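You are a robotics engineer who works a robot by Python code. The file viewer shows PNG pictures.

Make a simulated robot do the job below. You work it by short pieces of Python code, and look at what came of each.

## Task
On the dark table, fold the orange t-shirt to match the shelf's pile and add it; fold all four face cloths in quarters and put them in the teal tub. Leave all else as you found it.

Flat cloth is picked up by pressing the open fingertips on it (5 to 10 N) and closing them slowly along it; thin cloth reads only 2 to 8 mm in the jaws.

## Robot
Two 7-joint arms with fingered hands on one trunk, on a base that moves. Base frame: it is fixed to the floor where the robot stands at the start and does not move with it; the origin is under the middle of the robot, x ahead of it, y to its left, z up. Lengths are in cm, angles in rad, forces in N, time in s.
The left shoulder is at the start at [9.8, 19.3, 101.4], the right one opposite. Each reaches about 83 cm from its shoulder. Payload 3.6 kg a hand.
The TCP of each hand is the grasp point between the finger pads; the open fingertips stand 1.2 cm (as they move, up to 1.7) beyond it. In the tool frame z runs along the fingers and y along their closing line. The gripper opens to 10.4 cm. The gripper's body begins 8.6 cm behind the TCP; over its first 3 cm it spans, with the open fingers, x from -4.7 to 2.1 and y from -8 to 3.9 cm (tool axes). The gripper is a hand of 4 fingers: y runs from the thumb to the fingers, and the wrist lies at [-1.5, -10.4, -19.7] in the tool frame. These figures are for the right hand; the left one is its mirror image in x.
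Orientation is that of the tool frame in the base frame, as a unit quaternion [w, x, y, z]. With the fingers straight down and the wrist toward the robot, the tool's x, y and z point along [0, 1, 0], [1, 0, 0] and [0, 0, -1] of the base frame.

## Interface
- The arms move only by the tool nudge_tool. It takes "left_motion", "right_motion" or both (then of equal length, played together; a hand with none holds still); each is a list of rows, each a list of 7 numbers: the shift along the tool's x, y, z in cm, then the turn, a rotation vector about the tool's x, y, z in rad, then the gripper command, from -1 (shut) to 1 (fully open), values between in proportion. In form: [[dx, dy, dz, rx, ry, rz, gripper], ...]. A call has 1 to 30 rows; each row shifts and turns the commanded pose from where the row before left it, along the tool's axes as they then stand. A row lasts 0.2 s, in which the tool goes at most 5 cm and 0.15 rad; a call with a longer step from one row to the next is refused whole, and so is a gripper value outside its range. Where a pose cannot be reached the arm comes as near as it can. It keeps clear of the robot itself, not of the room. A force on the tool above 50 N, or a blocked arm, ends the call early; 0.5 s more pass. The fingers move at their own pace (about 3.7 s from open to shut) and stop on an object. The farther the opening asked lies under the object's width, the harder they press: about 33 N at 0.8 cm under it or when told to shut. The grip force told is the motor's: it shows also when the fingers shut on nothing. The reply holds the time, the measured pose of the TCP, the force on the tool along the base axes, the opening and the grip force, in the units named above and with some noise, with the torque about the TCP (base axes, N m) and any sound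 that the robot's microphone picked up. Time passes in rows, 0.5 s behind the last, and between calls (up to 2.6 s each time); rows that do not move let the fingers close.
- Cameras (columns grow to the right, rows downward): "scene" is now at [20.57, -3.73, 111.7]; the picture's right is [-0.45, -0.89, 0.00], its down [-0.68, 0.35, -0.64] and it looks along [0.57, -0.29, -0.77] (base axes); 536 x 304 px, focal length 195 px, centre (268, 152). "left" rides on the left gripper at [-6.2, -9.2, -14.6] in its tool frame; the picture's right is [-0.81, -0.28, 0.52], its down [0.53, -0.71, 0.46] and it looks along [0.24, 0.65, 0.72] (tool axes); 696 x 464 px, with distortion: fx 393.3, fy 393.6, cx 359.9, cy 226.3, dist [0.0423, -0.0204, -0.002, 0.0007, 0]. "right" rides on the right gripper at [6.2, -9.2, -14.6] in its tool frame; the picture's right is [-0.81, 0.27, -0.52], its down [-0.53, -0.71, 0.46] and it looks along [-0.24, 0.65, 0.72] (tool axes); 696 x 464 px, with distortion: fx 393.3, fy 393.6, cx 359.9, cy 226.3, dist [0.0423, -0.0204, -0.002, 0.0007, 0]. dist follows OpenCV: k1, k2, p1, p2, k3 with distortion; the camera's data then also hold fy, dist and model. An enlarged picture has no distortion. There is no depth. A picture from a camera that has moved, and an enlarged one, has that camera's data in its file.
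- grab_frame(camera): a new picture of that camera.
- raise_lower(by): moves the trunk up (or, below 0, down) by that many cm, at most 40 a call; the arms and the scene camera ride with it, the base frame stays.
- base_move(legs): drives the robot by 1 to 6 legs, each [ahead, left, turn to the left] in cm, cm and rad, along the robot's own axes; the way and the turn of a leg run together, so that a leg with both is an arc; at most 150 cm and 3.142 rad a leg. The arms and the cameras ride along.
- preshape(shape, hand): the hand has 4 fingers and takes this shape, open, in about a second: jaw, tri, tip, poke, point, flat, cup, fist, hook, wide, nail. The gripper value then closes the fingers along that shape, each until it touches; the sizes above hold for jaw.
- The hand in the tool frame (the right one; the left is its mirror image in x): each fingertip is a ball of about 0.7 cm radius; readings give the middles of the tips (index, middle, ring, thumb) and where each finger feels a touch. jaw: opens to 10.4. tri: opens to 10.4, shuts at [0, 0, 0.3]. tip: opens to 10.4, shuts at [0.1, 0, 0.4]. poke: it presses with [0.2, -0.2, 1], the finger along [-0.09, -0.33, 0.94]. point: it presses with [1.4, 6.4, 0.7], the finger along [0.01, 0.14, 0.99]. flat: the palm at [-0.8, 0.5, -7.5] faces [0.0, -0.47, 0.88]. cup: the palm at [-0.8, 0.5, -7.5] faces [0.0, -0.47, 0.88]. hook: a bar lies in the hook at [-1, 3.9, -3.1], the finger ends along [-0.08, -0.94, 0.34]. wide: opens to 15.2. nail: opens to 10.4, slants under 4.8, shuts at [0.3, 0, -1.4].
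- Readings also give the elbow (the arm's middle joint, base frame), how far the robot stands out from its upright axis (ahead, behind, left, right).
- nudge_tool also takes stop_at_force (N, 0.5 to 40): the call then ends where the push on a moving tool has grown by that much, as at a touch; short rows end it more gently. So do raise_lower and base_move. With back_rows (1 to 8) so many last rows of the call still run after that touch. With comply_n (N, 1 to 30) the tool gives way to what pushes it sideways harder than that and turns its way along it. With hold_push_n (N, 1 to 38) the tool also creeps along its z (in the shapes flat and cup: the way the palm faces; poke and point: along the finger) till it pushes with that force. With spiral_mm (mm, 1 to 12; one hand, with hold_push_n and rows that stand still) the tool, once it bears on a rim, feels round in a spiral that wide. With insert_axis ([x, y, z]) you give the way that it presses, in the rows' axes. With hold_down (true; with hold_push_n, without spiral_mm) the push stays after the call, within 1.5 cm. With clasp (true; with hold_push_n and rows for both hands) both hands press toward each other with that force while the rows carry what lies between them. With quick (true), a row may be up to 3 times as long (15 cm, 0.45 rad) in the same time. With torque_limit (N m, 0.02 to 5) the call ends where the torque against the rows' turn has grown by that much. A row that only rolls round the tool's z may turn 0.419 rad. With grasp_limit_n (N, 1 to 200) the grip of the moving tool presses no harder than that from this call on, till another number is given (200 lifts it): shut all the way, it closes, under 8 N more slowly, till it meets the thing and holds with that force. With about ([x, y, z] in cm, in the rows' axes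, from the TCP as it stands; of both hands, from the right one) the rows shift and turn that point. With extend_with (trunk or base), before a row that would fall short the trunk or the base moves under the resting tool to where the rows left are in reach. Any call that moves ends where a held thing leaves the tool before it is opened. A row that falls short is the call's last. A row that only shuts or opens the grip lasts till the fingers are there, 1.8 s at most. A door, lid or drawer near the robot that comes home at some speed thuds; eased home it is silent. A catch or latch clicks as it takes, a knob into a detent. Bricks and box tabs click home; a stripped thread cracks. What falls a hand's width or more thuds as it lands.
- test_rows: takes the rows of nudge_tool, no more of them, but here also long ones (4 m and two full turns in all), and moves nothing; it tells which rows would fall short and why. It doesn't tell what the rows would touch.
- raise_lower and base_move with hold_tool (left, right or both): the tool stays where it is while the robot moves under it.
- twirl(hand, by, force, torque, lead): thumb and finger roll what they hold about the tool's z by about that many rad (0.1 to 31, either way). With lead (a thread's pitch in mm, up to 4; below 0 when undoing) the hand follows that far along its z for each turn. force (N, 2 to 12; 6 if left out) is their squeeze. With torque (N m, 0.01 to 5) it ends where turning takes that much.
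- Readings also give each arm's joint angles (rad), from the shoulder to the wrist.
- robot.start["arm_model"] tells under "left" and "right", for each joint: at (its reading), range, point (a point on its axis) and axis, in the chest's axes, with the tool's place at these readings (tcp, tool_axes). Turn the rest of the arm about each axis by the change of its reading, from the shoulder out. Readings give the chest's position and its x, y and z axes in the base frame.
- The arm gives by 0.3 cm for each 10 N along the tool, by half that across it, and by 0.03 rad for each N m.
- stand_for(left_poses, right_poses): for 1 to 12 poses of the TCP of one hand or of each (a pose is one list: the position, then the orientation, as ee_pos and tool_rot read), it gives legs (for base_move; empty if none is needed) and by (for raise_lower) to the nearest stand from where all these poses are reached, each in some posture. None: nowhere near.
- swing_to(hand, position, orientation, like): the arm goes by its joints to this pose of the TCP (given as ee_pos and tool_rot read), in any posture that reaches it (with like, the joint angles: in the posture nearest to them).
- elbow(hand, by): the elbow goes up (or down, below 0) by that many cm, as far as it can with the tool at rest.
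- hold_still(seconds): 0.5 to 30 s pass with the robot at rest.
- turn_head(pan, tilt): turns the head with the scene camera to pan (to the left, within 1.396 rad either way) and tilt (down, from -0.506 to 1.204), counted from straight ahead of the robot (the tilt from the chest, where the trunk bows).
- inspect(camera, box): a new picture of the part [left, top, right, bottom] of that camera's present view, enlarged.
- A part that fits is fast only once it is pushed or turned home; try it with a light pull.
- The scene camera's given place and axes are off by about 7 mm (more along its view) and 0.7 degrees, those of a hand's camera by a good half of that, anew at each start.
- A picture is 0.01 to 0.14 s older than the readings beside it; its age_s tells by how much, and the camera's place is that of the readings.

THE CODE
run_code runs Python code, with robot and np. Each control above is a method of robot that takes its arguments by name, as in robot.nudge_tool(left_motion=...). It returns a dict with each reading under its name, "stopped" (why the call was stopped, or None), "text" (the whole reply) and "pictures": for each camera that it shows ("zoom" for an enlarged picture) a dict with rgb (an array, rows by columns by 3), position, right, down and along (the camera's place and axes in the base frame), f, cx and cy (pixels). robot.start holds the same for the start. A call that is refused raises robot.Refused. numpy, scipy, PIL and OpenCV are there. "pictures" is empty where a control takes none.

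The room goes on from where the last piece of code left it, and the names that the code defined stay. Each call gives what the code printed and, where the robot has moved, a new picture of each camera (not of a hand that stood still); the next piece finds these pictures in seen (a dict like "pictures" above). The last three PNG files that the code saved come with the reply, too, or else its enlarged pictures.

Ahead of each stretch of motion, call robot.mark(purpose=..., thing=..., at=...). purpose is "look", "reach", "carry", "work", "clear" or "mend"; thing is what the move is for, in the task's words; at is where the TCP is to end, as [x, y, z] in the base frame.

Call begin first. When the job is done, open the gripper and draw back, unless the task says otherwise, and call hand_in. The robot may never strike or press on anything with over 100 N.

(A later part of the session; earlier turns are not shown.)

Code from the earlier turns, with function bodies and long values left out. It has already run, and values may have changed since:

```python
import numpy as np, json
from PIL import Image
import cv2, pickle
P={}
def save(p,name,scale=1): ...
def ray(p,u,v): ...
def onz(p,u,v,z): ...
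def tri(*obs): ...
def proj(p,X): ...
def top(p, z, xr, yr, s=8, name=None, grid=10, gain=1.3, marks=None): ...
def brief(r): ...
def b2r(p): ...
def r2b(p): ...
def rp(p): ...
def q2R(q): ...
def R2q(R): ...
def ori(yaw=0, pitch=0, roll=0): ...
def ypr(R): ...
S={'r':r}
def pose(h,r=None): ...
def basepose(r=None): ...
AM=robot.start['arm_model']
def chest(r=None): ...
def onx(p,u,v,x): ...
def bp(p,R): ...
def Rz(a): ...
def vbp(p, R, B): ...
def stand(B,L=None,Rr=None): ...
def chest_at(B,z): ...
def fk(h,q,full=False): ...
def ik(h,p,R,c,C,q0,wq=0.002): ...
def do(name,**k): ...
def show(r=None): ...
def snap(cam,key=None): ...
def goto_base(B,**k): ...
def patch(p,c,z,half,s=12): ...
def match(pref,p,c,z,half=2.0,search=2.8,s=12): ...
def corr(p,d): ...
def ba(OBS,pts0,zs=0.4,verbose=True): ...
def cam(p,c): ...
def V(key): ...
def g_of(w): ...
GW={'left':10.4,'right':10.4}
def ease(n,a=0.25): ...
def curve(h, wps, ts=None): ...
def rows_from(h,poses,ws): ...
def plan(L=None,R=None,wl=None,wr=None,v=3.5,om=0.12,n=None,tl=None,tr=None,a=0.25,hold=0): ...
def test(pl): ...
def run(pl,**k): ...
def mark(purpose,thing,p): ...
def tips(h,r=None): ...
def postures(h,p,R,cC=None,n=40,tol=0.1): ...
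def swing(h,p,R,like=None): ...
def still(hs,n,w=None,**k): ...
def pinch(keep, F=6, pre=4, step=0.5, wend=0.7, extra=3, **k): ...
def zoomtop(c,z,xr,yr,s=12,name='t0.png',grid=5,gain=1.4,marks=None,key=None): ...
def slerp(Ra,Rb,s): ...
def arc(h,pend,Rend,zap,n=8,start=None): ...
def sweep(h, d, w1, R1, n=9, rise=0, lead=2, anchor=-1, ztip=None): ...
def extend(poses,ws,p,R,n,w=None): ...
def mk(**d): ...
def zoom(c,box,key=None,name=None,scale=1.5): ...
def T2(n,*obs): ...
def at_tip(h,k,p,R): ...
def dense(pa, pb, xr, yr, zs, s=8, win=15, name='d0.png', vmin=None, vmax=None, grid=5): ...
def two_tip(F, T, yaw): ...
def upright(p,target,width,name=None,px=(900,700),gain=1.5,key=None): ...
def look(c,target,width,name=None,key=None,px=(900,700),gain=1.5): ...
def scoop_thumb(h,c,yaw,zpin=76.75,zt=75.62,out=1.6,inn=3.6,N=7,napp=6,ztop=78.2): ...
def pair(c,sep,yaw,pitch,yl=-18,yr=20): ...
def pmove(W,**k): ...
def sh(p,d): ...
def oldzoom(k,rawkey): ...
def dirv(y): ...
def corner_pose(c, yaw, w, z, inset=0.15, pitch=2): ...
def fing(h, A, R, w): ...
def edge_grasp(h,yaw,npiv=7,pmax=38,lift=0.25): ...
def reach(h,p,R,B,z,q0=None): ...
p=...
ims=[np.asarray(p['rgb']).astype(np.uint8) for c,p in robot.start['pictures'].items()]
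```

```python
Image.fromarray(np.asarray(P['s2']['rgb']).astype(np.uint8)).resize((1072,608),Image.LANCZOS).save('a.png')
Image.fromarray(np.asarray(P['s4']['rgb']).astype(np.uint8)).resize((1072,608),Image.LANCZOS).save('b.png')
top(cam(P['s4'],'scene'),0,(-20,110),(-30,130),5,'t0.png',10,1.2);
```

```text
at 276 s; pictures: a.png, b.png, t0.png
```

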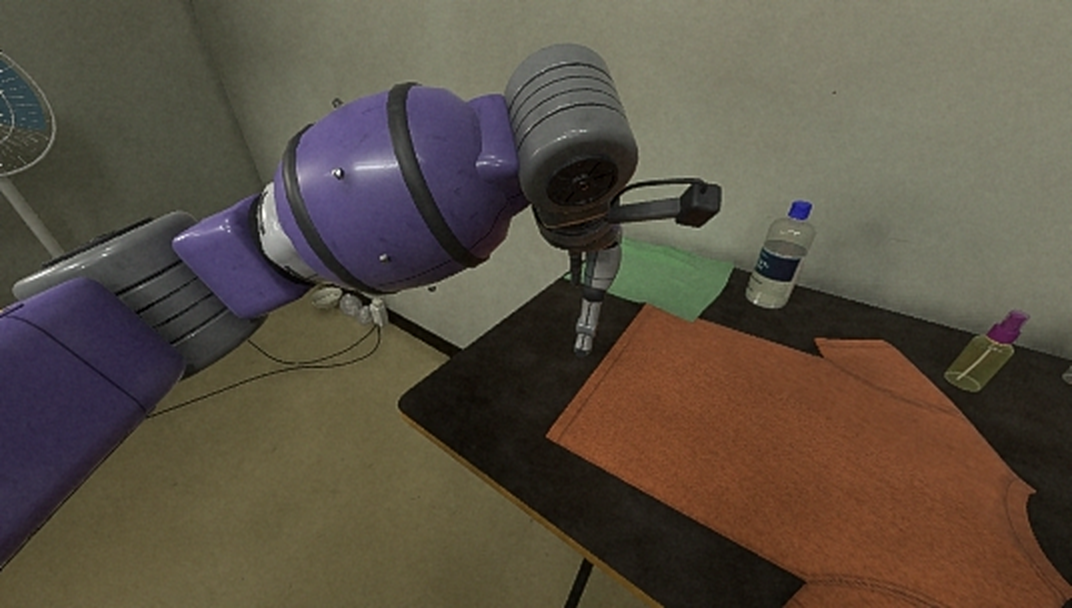

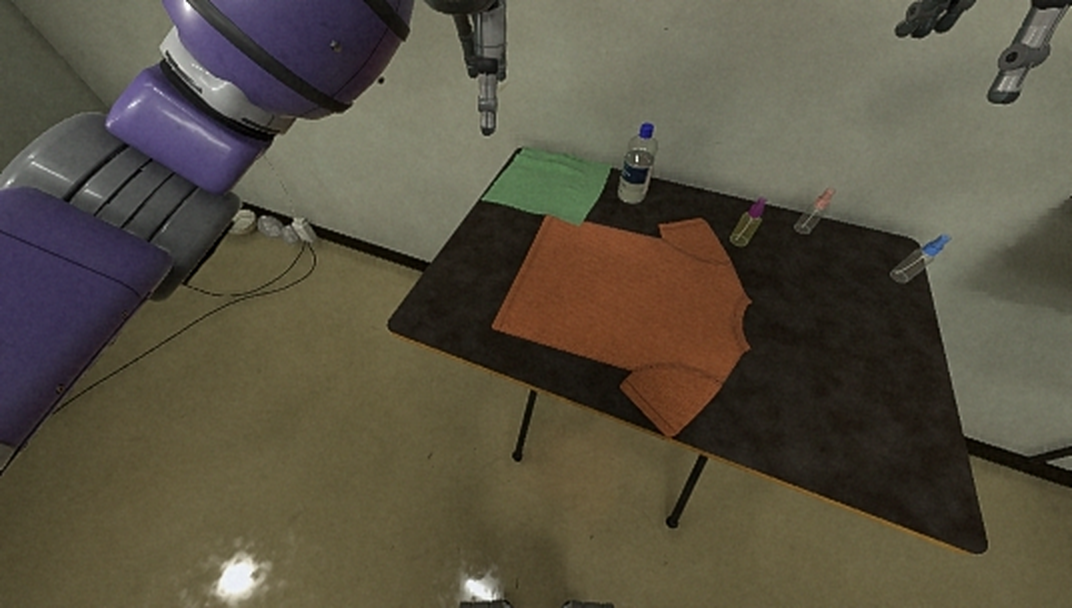

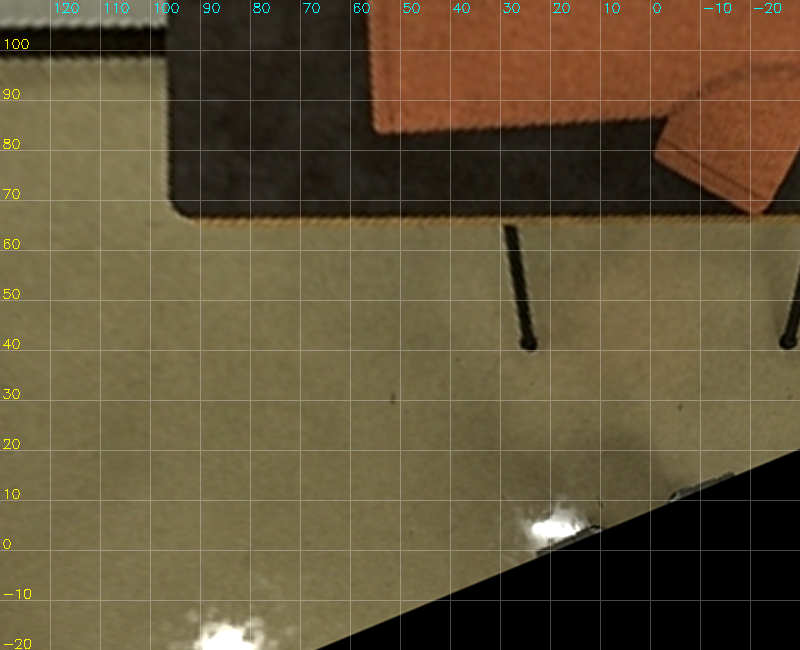

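```python
def thumb(h,A,R,w):
    return np.asarray(A,float)-R@[0,-(w/2+0.75),0.32]
RL,RR_=ori(-8,18),ori(12,18)
pL=thumb('left',(77.8,43.0,76.6),RL,5.3);pR=thumb('right',(77.6,23.2,76.6),RR_,5.3)
mark('reach','green face cloth',pR)
goto_base([14,24,0])
pl=plan(L=[(pL+[-6,0,4.5],RL),(pL,RL)],R=[(pR+[-9,-3,5.5],RR_),(pR,RR_)],wl=5.3,wr=5.3,v=3.5)
t=test(pl)
if 'short' not in t: run(pl)
show()
print(tips('left'),tips('right'))
```

```text
test(15 rows): every row is in reach
left fingertips at the last pose, as now bent (base frame): [[93.2, 6.9, 78.5], [94.1, 8.4, 78.5], [94.8, 9.9, 78.9], [88.5, 10.4, 76.7]]
right fingertips at the last pose, as now bent (base frame): [[86.7, -8.2, 78.5], [86.4, -9.9, 78.5], [86.0, -11.5, 78.9], [80.9, -7.8, 76.7]]
L [80.87 42.53 77.92] ypr [-8.3 18.   0.2] F [0.1 0.  0. ] w 5.17 g 0.0 q [ 0.97  0.38 -0.64  1.02  0.35 -0.46  0.33]
R [80.59 23.91 78.02] ypr [12.2 17.9 -0.2] F [-0.3 -1.   0.7] w 5.23 g 0.1 q [ 1.06  0.02 -0.79  0.84 -0.08 -0.53  0.7 ]
t 281.8 base [14.234 23.703 -0.004] chest [ 17.3  23.4 124.6] out [72.0, 26.0, 36.0, 26.0]
  >> left joints allow a turn about the tool's z of: [0.175, -1.571]
  >> right joints allow a turn about the tool's z of: [0.873, -0.349]
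[[83.975 41.447 78.599]
 [84.287 43.14  78.594]
 [84.494 44.766 78.978]
 [77.795 42.984 76.647]] [[83.843 25.226 78.663]
 [84.08  23.538 78.691]
 [84.381 21.844 79.117]
 [77.478 23.236 76.614]]
at 282 s; pictures: scene, right, left
```

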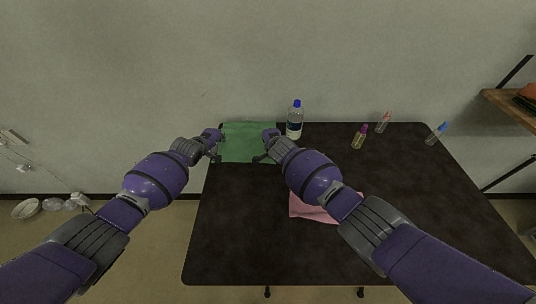

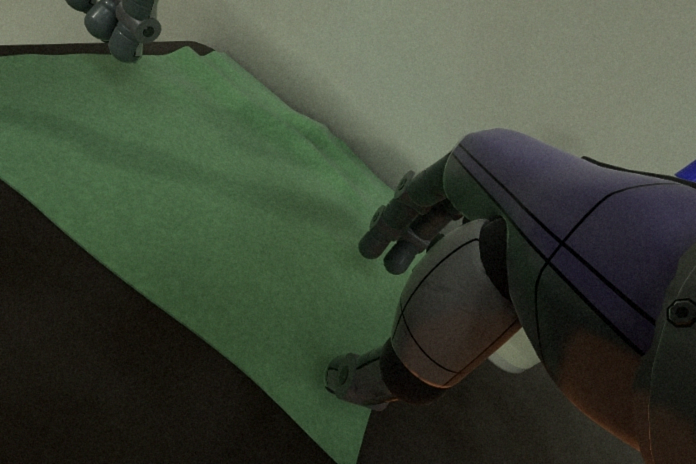

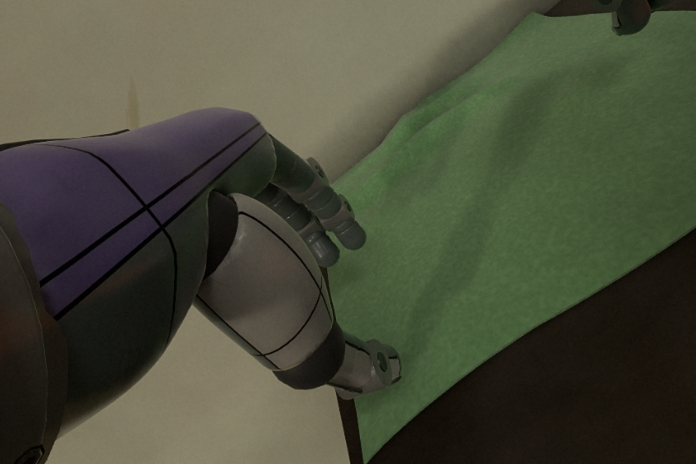

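```python
pL,RL=pose('left');pR,RR_=pose('right');d=np.array([-17,-1.0,0])
mark('work','green face cloth',pR+d)
def dragrows(h,d,n,pre=4,w=None):
    p,R=pose(h);w=GW[h] if w is None else w
    poses=[(p,R)]*pre+[(p+np.asarray(d,float)*s,R) for s in ease(n)];return poses,[w]*len(poses)
pl=mk(left=dragrows('left',d,14),right=dragrows('right',d,14))
t=test(pl)
if 'short' not in t: run(pl,hold_push_n=4)
show();print(tips('left')[3],tips('right')[3])
zoomtop('scene',75.3,(52,92),(12,50),s=20,name='t0.png',grid=5);
```

```text
test(18 rows): every row is in reach
left fingertips at the last pose, as now bent (base frame): [[77.3, 12.2, 78.6], [78.2, 13.7, 78.6], [79.0, 15.1, 79.0], [72.1, 15.9, 76.6]]
right fingertips at the last pose, as now bent (base frame): [[71.0, -2.7, 78.6], [70.7, -4.4, 78.6], [70.3, -6.1, 79.0], [64.4, -2.2, 76.6]]
L [64.65 41.32 77.31] ypr [-8.3 18.   0.2] F [ 4.3  0.  16.4] w 6.21 g 0.1 q [ 0.39  0.49 -0.42  1.74  0.04 -0.66  0.51]
R [64.22 23.11 77.42] ypr [12.1 17.8  0.1] F [ 2.9 -0.4 17. ] w 6.01 g 0.2 q [ 0.56  0.22 -0.76  1.64 -0.3  -0.84  0.76]
t 285.9 base [14.234 23.703 -0.004] chest [ 17.2  23.4 124.6] out [56.0, 26.0, 40.0, 31.0]
  >> left_touch: [-, -, -, [-0.43, -4.09, 1.06]]
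  >> left joints allow a turn about the tool's z of: [0.698, -0.698]
  >> right joints allow a turn about the tool's z of: [0.873, -1.047]
[61.136 41.813 75.968] [60.736 22.292 75.986]
at 287 s; pictures: scene, right, left, t0.png
```

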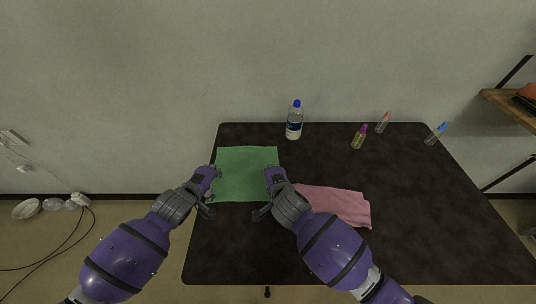

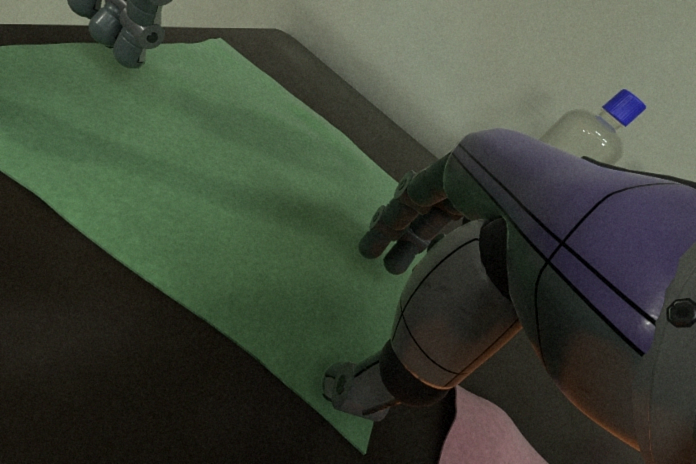

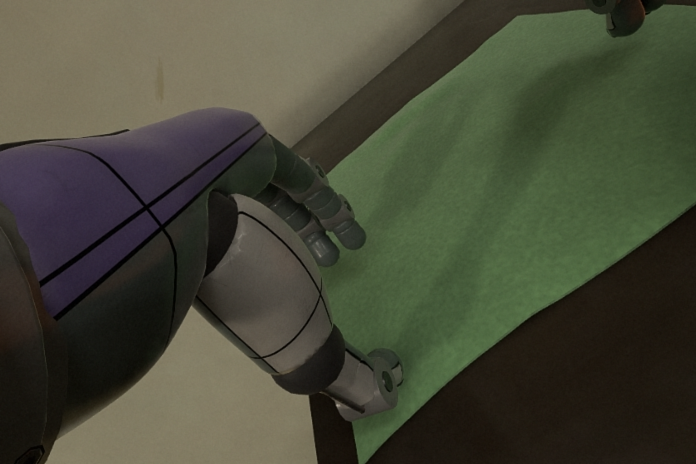

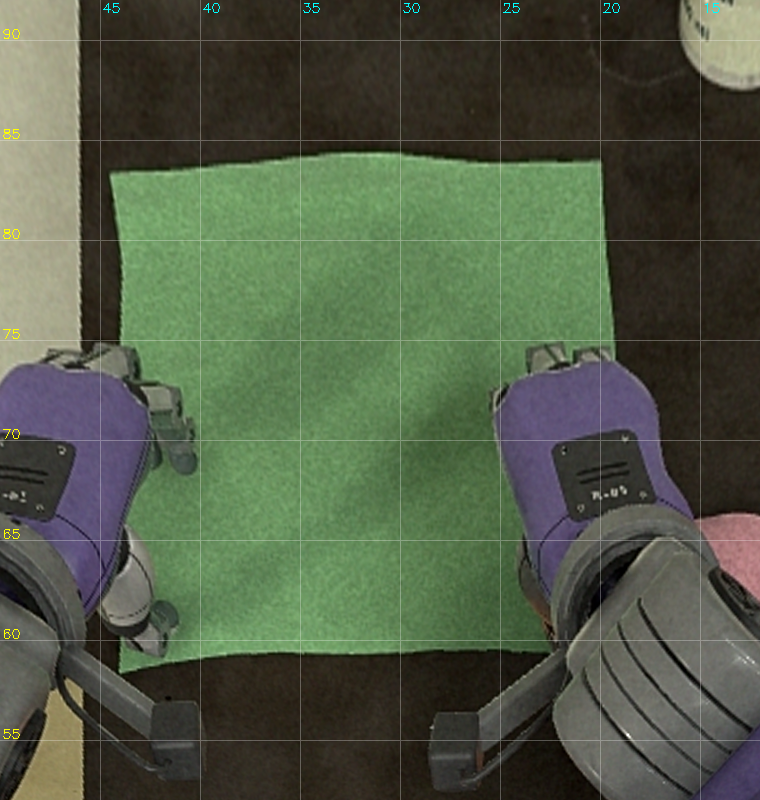

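```python
R_=ori(0,1.5);pL=np.array([71.0,41.7,76.7]);pR=np.array([71.3,22.1,76.7])
mark('reach','green face cloth',pR)
l0,Rl=pose('left');r0,Rr=pose('right')
pl=plan(L=[(l0+[0.3,0,1.6],Rl),(pL+[-1.5,0,1.4],slerp(Rl,R_,0.8)),(pL,R_)],R=[(r0+[0.3,0,1.6],Rr),(pR+[-1.5,0,1.4],slerp(Rr,R_,0.8)),(pR,R_)],wl=5.3,wr=5.3,v=2.5,om=0.09)
t=test(pl)
if 'short' not in t: run(pl)
show();print(tips('left'),tips('right'))
a=top(cam(snap('left'),'left'),75.2,(55,88),(15,48),20,None,5,1.6,marks=list(tips('left'))+list(tips('right')))
b=top(cam(snap('right'),'right'),75.2,(55,88),(15,48),20,None,5,1.6,marks=list(tips('left'))+list(tips('right')))
Image.fromarray(np.hstack([a,b])).save('a.png')
```

```text
test(7 rows): every row is in reach
left fingertips at the last pose, as now bent (base frame): [[84.1, 10.3, 75.5], [84.7, 11.9, 75.4], [85.5, 13.4, 75.8], [77.8, 13.4, 75.7]]
right fingertips at the last pose, as now bent (base frame): [[77.6, -7.2, 75.5], [76.9, -8.7, 75.5], [76.3, -10.3, 75.9], [70.7, -5.0, 75.5]]
L [70.75 41.72 76.27] ypr [ 0.2  1.2 -0.4] F [-0.9  0.1  7.9] w 5.41 g 0.1 q [ 0.74  0.36 -0.47  1.41  0.21 -0.99  0.45]
R [71.12 22.06 76.25] ypr [-0.1  1.5  0.2] F [-1.6  0.2  7.9] w 5.51 g 0.0 q [ 0.85  0.03 -0.65  1.22 -0.1  -1.06  0.7 ]
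t 288.6 base [14.224 23.699 -0.004] chest [ 17.2  23.4 124.6] out [64.0, 26.0, 36.0, 26.0]
  >> left_touch: [-, -, -, [-0.31, -4.07, 1.24]]
  >> left joints allow a turn about the tool's z of: [1.396, -1.222]
  >> right joints allow a turn about the tool's z of: [1.047, -1.571]
[[74.039 41.105 75.995]
 [74.094 42.825 75.954]
 [74.171 44.468 76.314]
 [67.168 41.711 75.883]] [[74.62  22.656 75.895]
 [74.506 20.956 75.946]
 [74.563 19.234 76.361]
 [67.607 22.073 75.886]]
at 289 s; pictures: scene, right, left, a.png
```

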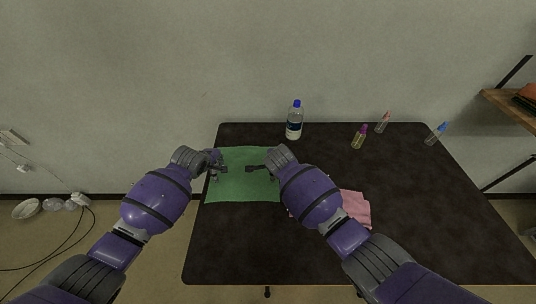

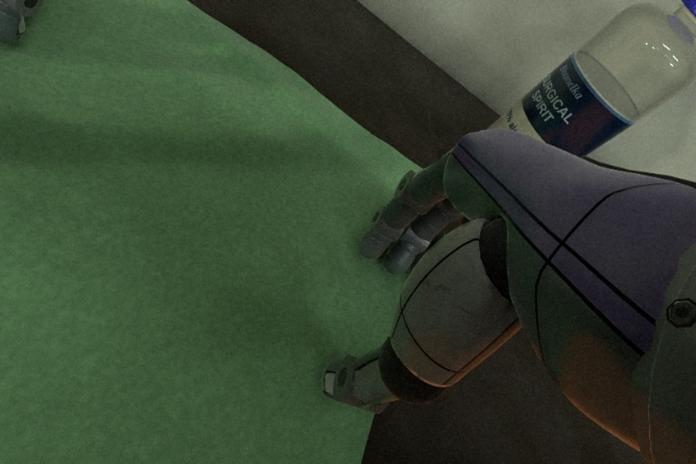

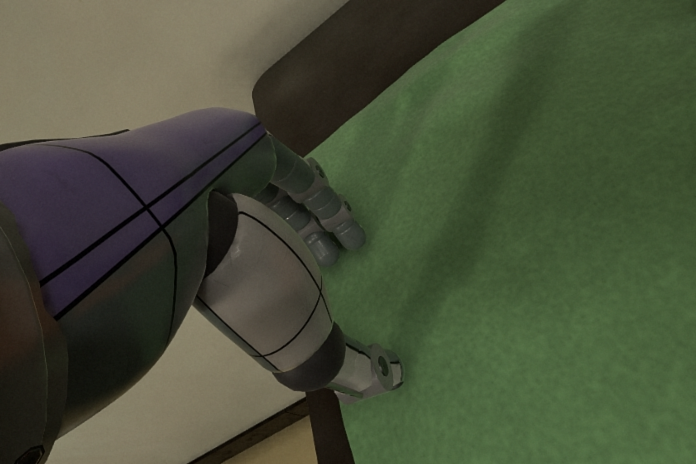

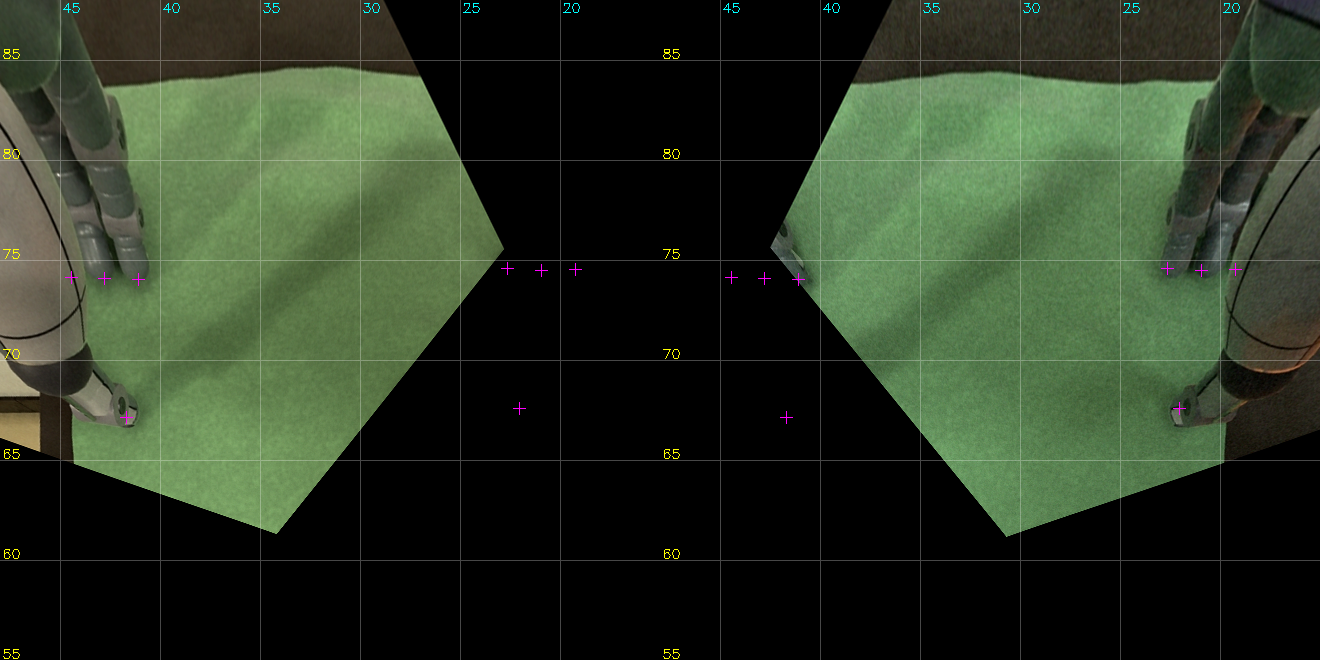

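```python
mark('work','green face cloth',(72,22.1,90.5))
r=pinch({'left':0,'right':0},F=7,pre=1,step=0.45,extra=4,grasp_limit_n=16)
show()
look('left',pose('left')[0]+[0,-2,0],16,'a.png');look('right',pose('right')[0]+[0,2,0],16,'b.png');
```

```text
L [70.8  41.73 76.12] ypr [ 0.3  2.  -0.5] F [ 0.7 -1.2  7.1] w 0.6 g 16.4 q [ 0.74  0.36 -0.47  1.41  0.2  -0.97  0.46]
R [71.17 22.03 76.28] ypr [-0.1  1.9  0.2] F [0.1 0.  7. ] w 0.0 g 16.2 q [ 0.85  0.03 -0.65  1.23 -0.11 -1.06  0.7 ]
t 298.6 base [14.234 23.703 -0.004] chest [ 17.2  23.4 124.6] out [62.0, 26.0, 36.0, 26.0]
  >> left_mean force: [0.48, -0.47, 6.96]
  >> right_mean force: [0.19, 0.13, 7.0]
  >> left joints allow a turn about the tool's z of: [1.396, -1.222]
  >> right joints allow a turn about the tool's z of: [1.047, -1.396]
at 299 s; pictures: scene, right, left, a.png, b.png
```

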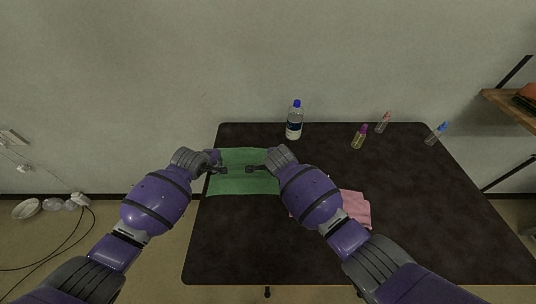

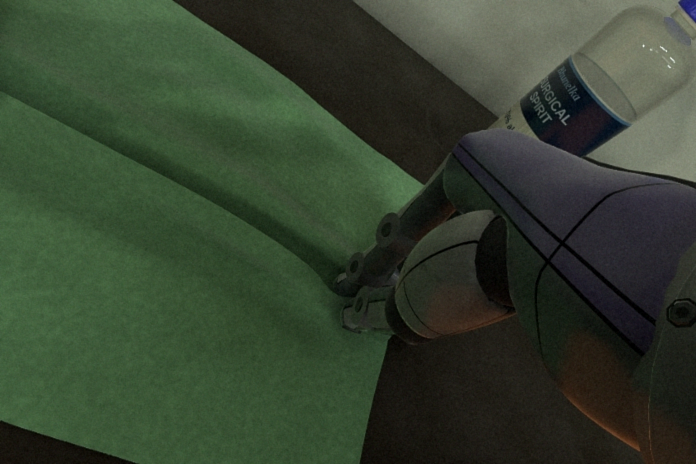

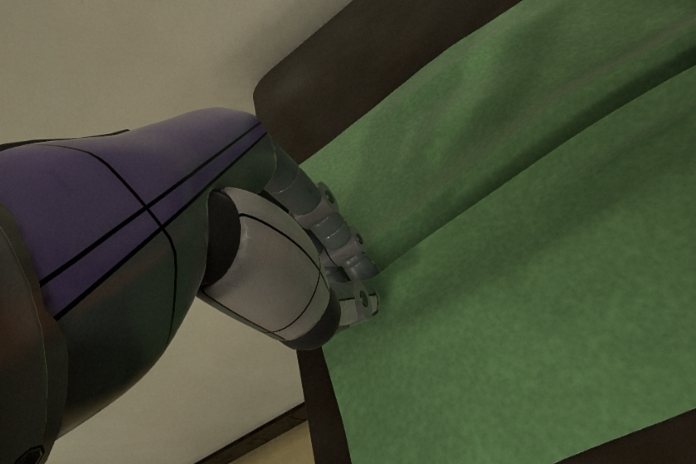

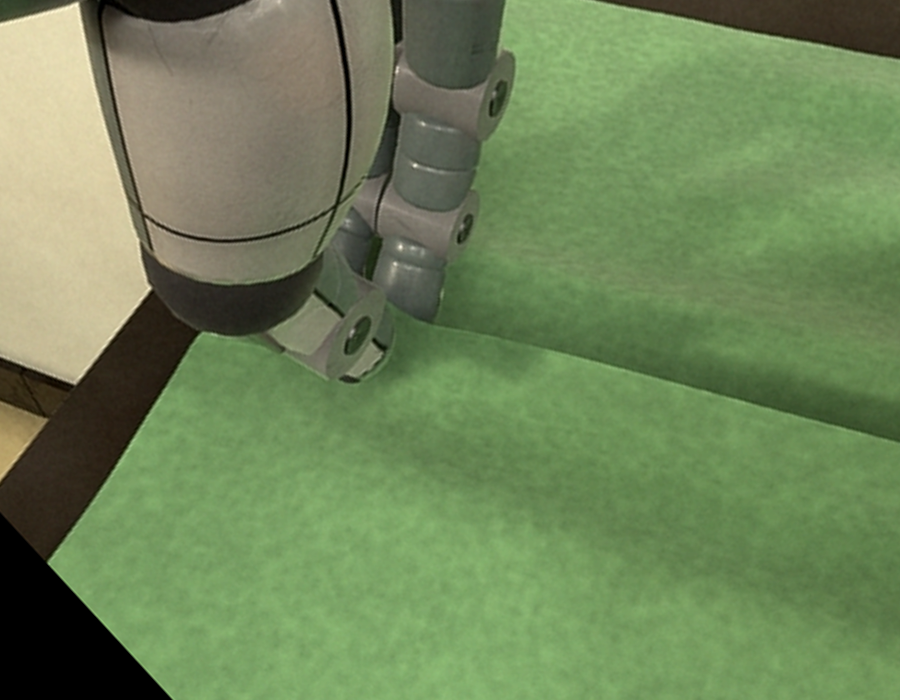

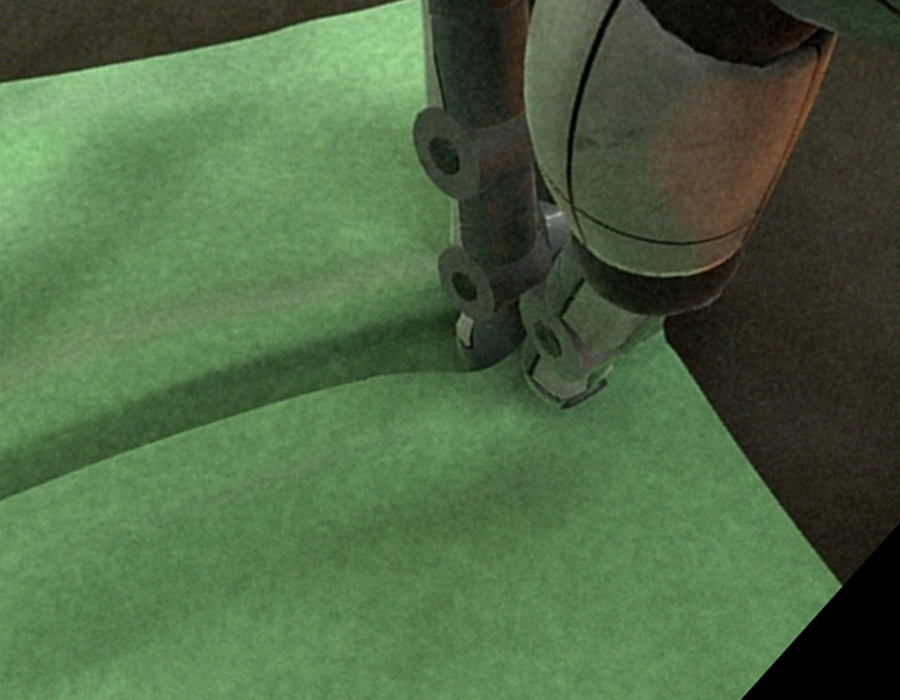

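```python
print(tips('left'),tips('right'));print([l for l in S['r']['text'].split('\n') if 'touch' in l or 'fingertips' in l])
zoomtop('scene',75.3,(52,92),(12,50),s=20,name='t0.png',grid=5);
look('right',(71.5,36,76),22,'a.png',gain=2.0);look('left',(71.5,28,76),22,'b.png',gain=1.8);
```

```text
[[71.761 41.108 75.909]
 [71.555 42.806 75.847]
 [71.31  44.507 76.063]
 [70.283 41.602 76.043]] [[71.503 22.988 75.754]
 [71.704 21.057 75.964]
 [71.182 19.297 76.25 ]
 [70.557 22.169 75.889]]
['left_fingertips: [[-0.62, 0.95, 0.25], [1.08, 0.75, 0.29], [2.78, 0.52, 0.05], [-0.12, -0.52, 0.06]]', 'right_fingertips: [[0.96, 0.31, 0.54], [-0.97, 0.52, 0.33], [-2.73, 0.01, 0.02], [0.14, -0.63, 0.37]]']
at 299 s; pictures: t0.png, a.png, b.png
```

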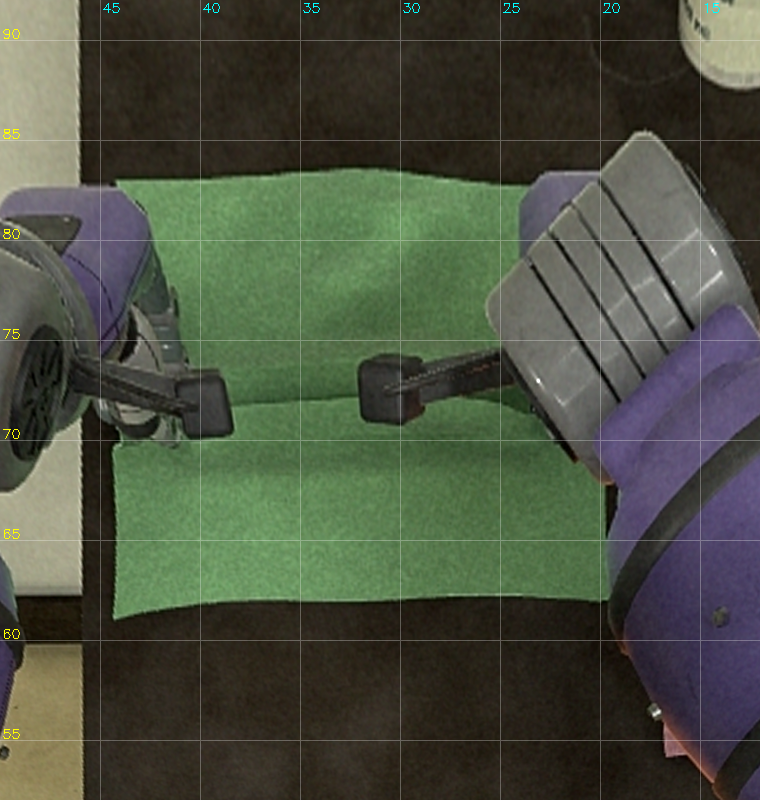

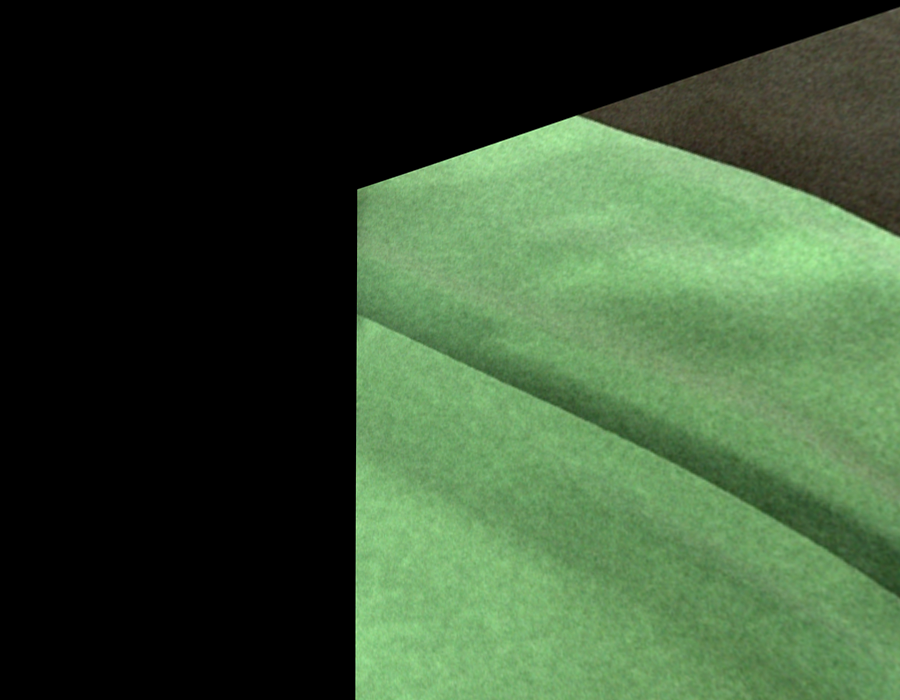

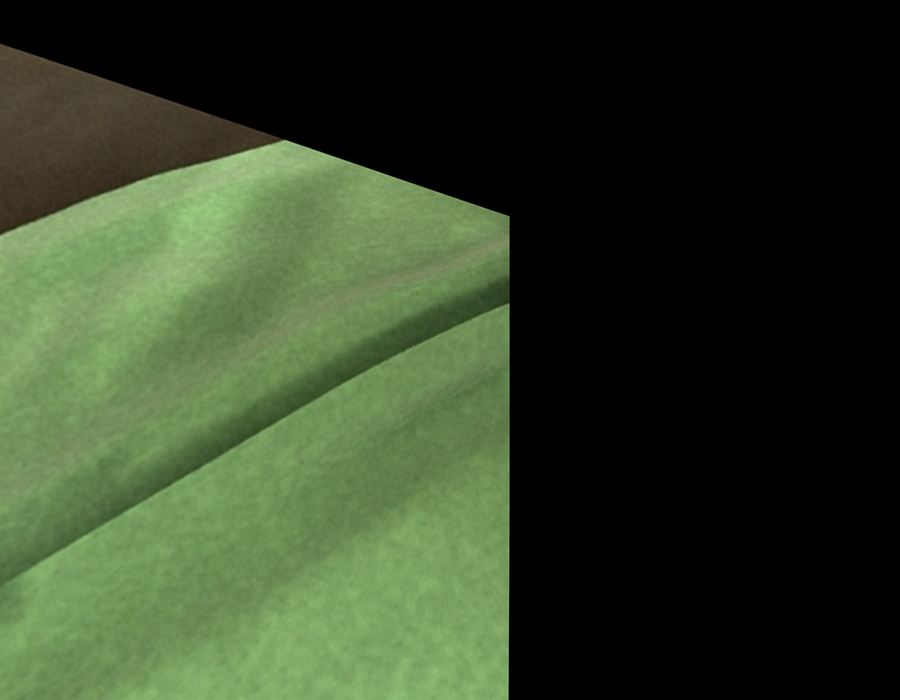

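```python
mark('mend','green face cloth',(72.4,22.1,76.2))
def reopen(h,w1,pit_mid,pit_end,dz=0.12):
    p0,R0_=pose(h);y0,p_0,_=ypr(R0_);w0=0.45
    A=p0+R0_@[0,-(w0/2+0.75),0.32]+[0,0,dz];poses=[];ws=[];n=int(np.ceil((w1-w0)/0.5))
    for i in range(1,n+2):
        w=min(w1,w0+0.55*i);wa=min(w1,w0+0.55*max(0,i-0.6));R=ori(0,p_0+(pit_mid-p_0)*min(1,i/2));poses.append((thumb(h,A,R,wa),R));ws.append(max(w,1.3))
    for s in (0.35,0.75,1,1):
        R=ori(0,pit_mid+(pit_end-pit_mid)*s);poses.append((thumb(h,A,R,w1),R));ws.append(w1)
    return poses,ws
pl=mk(left=reopen('left',2.8,7,-2.5),right=reopen('right',3.0,7,-2.5))
t=test(pl)
if 'short' not in t: run(pl)
show();print(tips('left'),tips('right'));print([l for l in S['r']['text'].split('\n') if 'touch' in l or 'torque' in l])
zoomtop('scene',75.3,(52,92),(12,50),s=20,name='t0.png',grid=5);
look('left',pose('left')[0]+[0,-2,0],16,'a.png');look('right',pose('right')[0]+[0,2,0],16,'b.png');
```

```text
Traceback (most recent call last):
  File "code106", line 12, in <module>
    t=test(pl)
  File "code18", line 53, in test
    t=robot.test_rows(**{h+'_motion':r[0] for h,r in pl.items()})['text'];print('test(%d rows):'%n,t);return t
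      ~~~~~~~~~~~~~~~^^^^^^^^^^^^^^^^^^^^^^^^^^^^^^^^^^^^^^^^^^^^
Refused: give rows for one hand, or as many for the one as for the other
at 299 s; pictures: none, as the robot has not moved
```

```python
pl=mk(left=reopen('left',2.9,7,-2.5),right=reopen('right',2.9,7,-2.5))
t=test(pl)
if 'short' not in t: run(pl)
show();print(tips('left'),tips('right'));print([l for l in S['r']['text'].split('\n') if 'touch' in l or 'torque' in l])
zoomtop('scene',75.3,(52,92),(12,50),s=20,name='t0.png',grid=5);
look('left',pose('left')[0]+[0,-2,0],16,'a.png');look('right',pose('right')[0]+[0,2,0],16,'b.png');
```

```text
test(10 rows): every row is in reach
left fingertips at the last pose, as now bent (base frame): [[83.0, 10.7, 75.4], [83.4, 12.3, 75.4], [83.9, 14.0, 75.7], [82.0, 11.6, 75.7]]
right fingertips at the last pose, as now bent (base frame): [[76.0, -6.1, 75.4], [75.3, -7.9, 75.5], [74.2, -9.5, 75.9], [74.8, -6.6, 75.5]]
L [72.03 41.77 76.05] ypr [-0.  -2.6  0.4] F [ 1.3 -0.   6.1] w 2.03 g 5.3 q [ 0.83  0.33 -0.48  1.3   0.26 -1.03  0.4 ]
R [72.34 22.03 76.  ] ypr [-0.1 -2.4 -0.1] F [0.4 0.4 2.5] w 1.92 g 4.9 q [ 0.93 -0.01 -0.63  1.1  -0.04 -1.07  0.64]
t 301.1 base [14.234 23.703 -0.004] chest [ 17.3  23.4 124.6] out [64.0, 26.0, 35.0, 26.0]
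  >> left joints allow a turn about the tool's z of: [1.222, -1.222]
  >> right joints allow a turn about the tool's z of: [0.873, -1.222]
[[72.949 41.253 75.944]
 [73.341 42.834 75.747]
 [73.374 44.522 75.997]
 [71.377 41.573 76.149]] [[73.064 22.635 75.829]
 [73.438 20.924 75.715]
 [73.427 19.285 75.977]
 [71.536 22.177 76.143]]
['left_ft_torque: [0.06, -0.01, 0.03]', 'right_ft_torque: [-0.08, 0.03, -0.02]']
at 302 s; pictures: scene, right, left, t0.png, a.png, b.png
```

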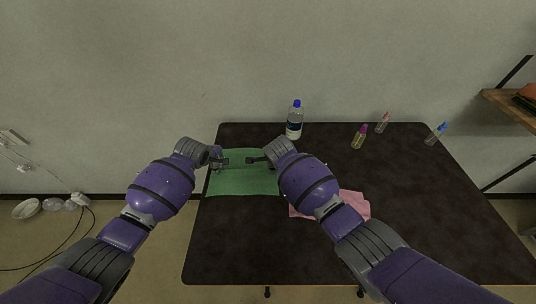

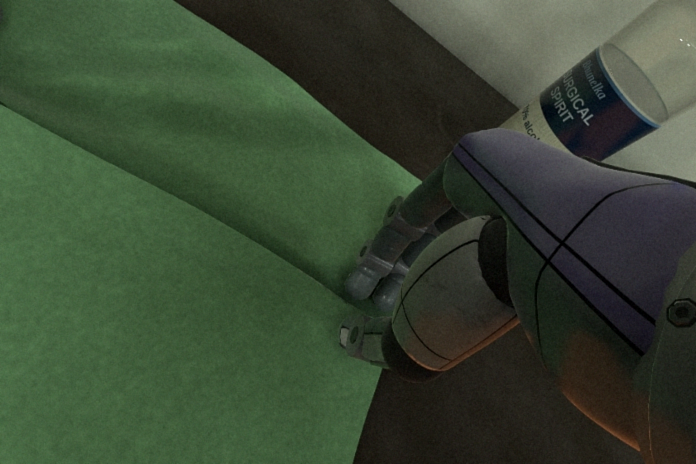

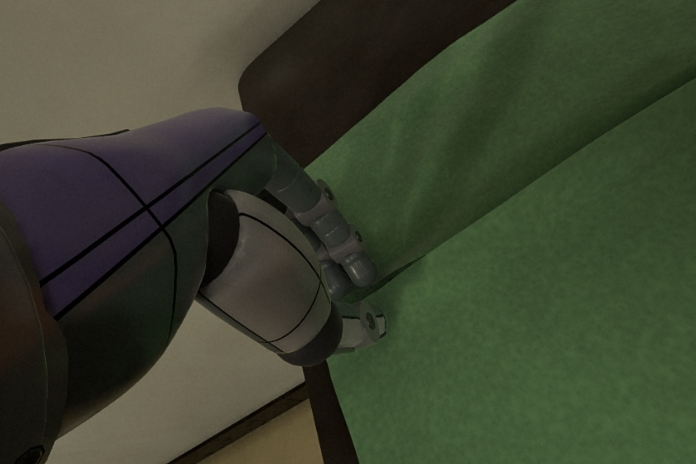

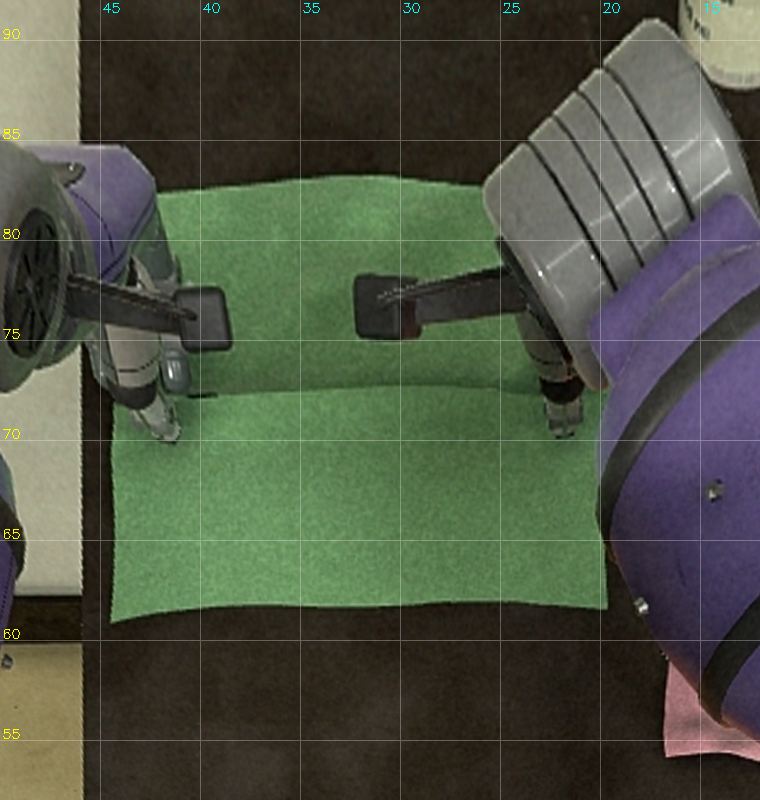

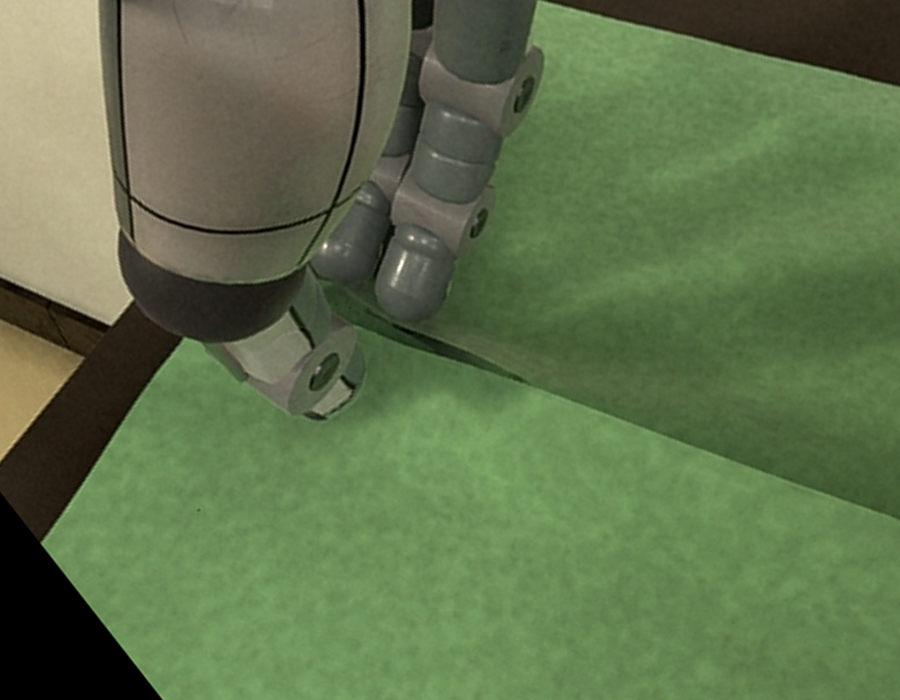

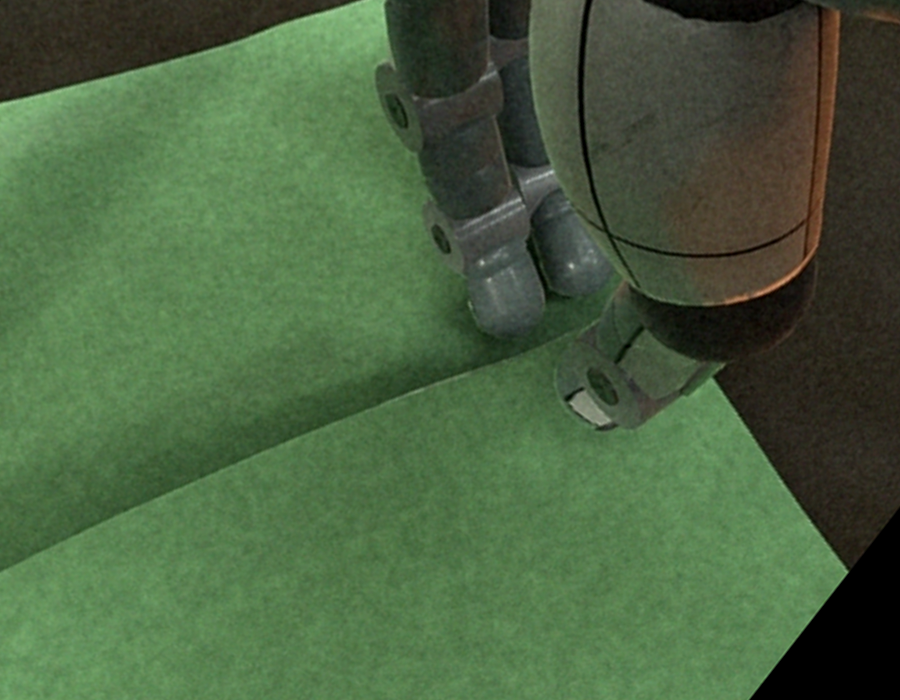

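```python
g=robot.grab_frame(camera='left');print(g['text'][:1500])
```

```text
taken
at 302 s; pictures: none, as the robot has not moved
```

```python
mark('mend','green face cloth',(72.2,22.1,76.2))
R_=ori(0,-1.2);pL=np.array([72.0,41.7,76.45]);pR=np.array([72.3,22.1,76.45])
def hop(h,p,R,w,up=1.0):
    p0,Ra=pose(h);poses=[(p0+[0,0,up*0.6],Ra),(p0+[0,0,up],slerp(Ra,R,0.4)),((p0+p)/2+[0,0,up],R),(p+[0,0,up*0.7],R),(p+[0,0,up*0.3],R),(p,R)]
    return poses,[GW[h],w,w,w,w,w]
pl=mk(left=hop('left',pL,R_,3.7),right=hop('right',pR,R_,3.7))
run(pl);show();print([l for l in S['r']['text'].split('\n') if 'touch' in l or 'torque' in l])
ws=[3.7]*4+list(np.linspace(3.7,7.7,10)[1:])+[7.7]*2
rows=[[0,0,0,0,0,0,g_of(w)] for w in ws]
do('nudge_tool',left_motion=rows,right_motion=rows,hold_push_n=5);GW['left']=GW['right']=7.7
show();print(tips('left'),tips('right'));print([l for l in S['r']['text'].split('\n') if 'touch' in l or 'torque' in l])
zoomtop('scene',75.3,(52,92),(12,50),s=20,name='t0.png',grid=5);
```

```text
L [72.04 41.69 76.31] ypr [-0.2 -1.5  0. ] F [ 0.2 -0.   1.9] w 3.72 g 0.0 q [ 0.81  0.34 -0.48  1.32  0.25 -1.02  0.41]
R [72.33 22.11 76.39] ypr [-0.1 -1.5 -0.1] F [-0.2  0.   0. ] w 3.61 g 0.1 q [ 0.92 -0.01 -0.63  1.13 -0.05 -1.08  0.65]
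t 303.2 base [14.234 23.703 -0.004] chest [ 17.3  23.4 124.6] out [64.0, 26.0, 36.0, 26.0]
  >> left joints allow a turn about the tool's z of: [1.222, -1.222]
  >> right joints allow a turn about the tool's z of: [0.873, -1.222]
['left_ft_torque: [0.04, -0.05, 0.03]', 'right_ft_torque: [0.0, -0.01, 0.0]']
L [72.02 41.63 76.38] ypr [-0.1 -1.  -0. ] F [ 1.1 -0.3  4.9] w 7.85 g 0.1 q [ 0.81  0.34 -0.48  1.33  0.24 -1.01  0.41]
R [72.49 22.16 76.23] ypr [-0.1 -0.7 -0.1] F [ 0.3 -0.2  6. ] w 7.93 g 0.0 q [ 0.92 -0.01 -0.63  1.12 -0.07 -1.06  0.66]
t 307.1 base [14.234 23.703 -0.004] chest [ 17.3  23.4 124.6] out [66.0, 26.0, 36.0, 26.0]
  >> left_mean force: [-0.12, 0.09, 5.02]
  >> right_mean force: [-0.57, 0.3, 4.6]
  >> left joints allow a turn about the tool's z of: [1.222, -1.222]
  >> right joints allow a turn about the tool's z of: [0.873, -1.222]
[[76.528 40.991 75.833]
 [76.891 42.731 75.906]
 [76.549 44.502 76.281]
 [67.352 41.711 76.11 ]] [[77.065 22.767 75.761]
 [77.273 21.077 75.73 ]
 [77.077 19.367 76.224]
 [67.846 22.247 75.959]]
['left_ft_torque: [0.02, -0.24, 0.02]', 'right_ft_torque: [-0.21, -0.27, -0.02]']
at 307 s; pictures: scene, right, left, t0.png
```

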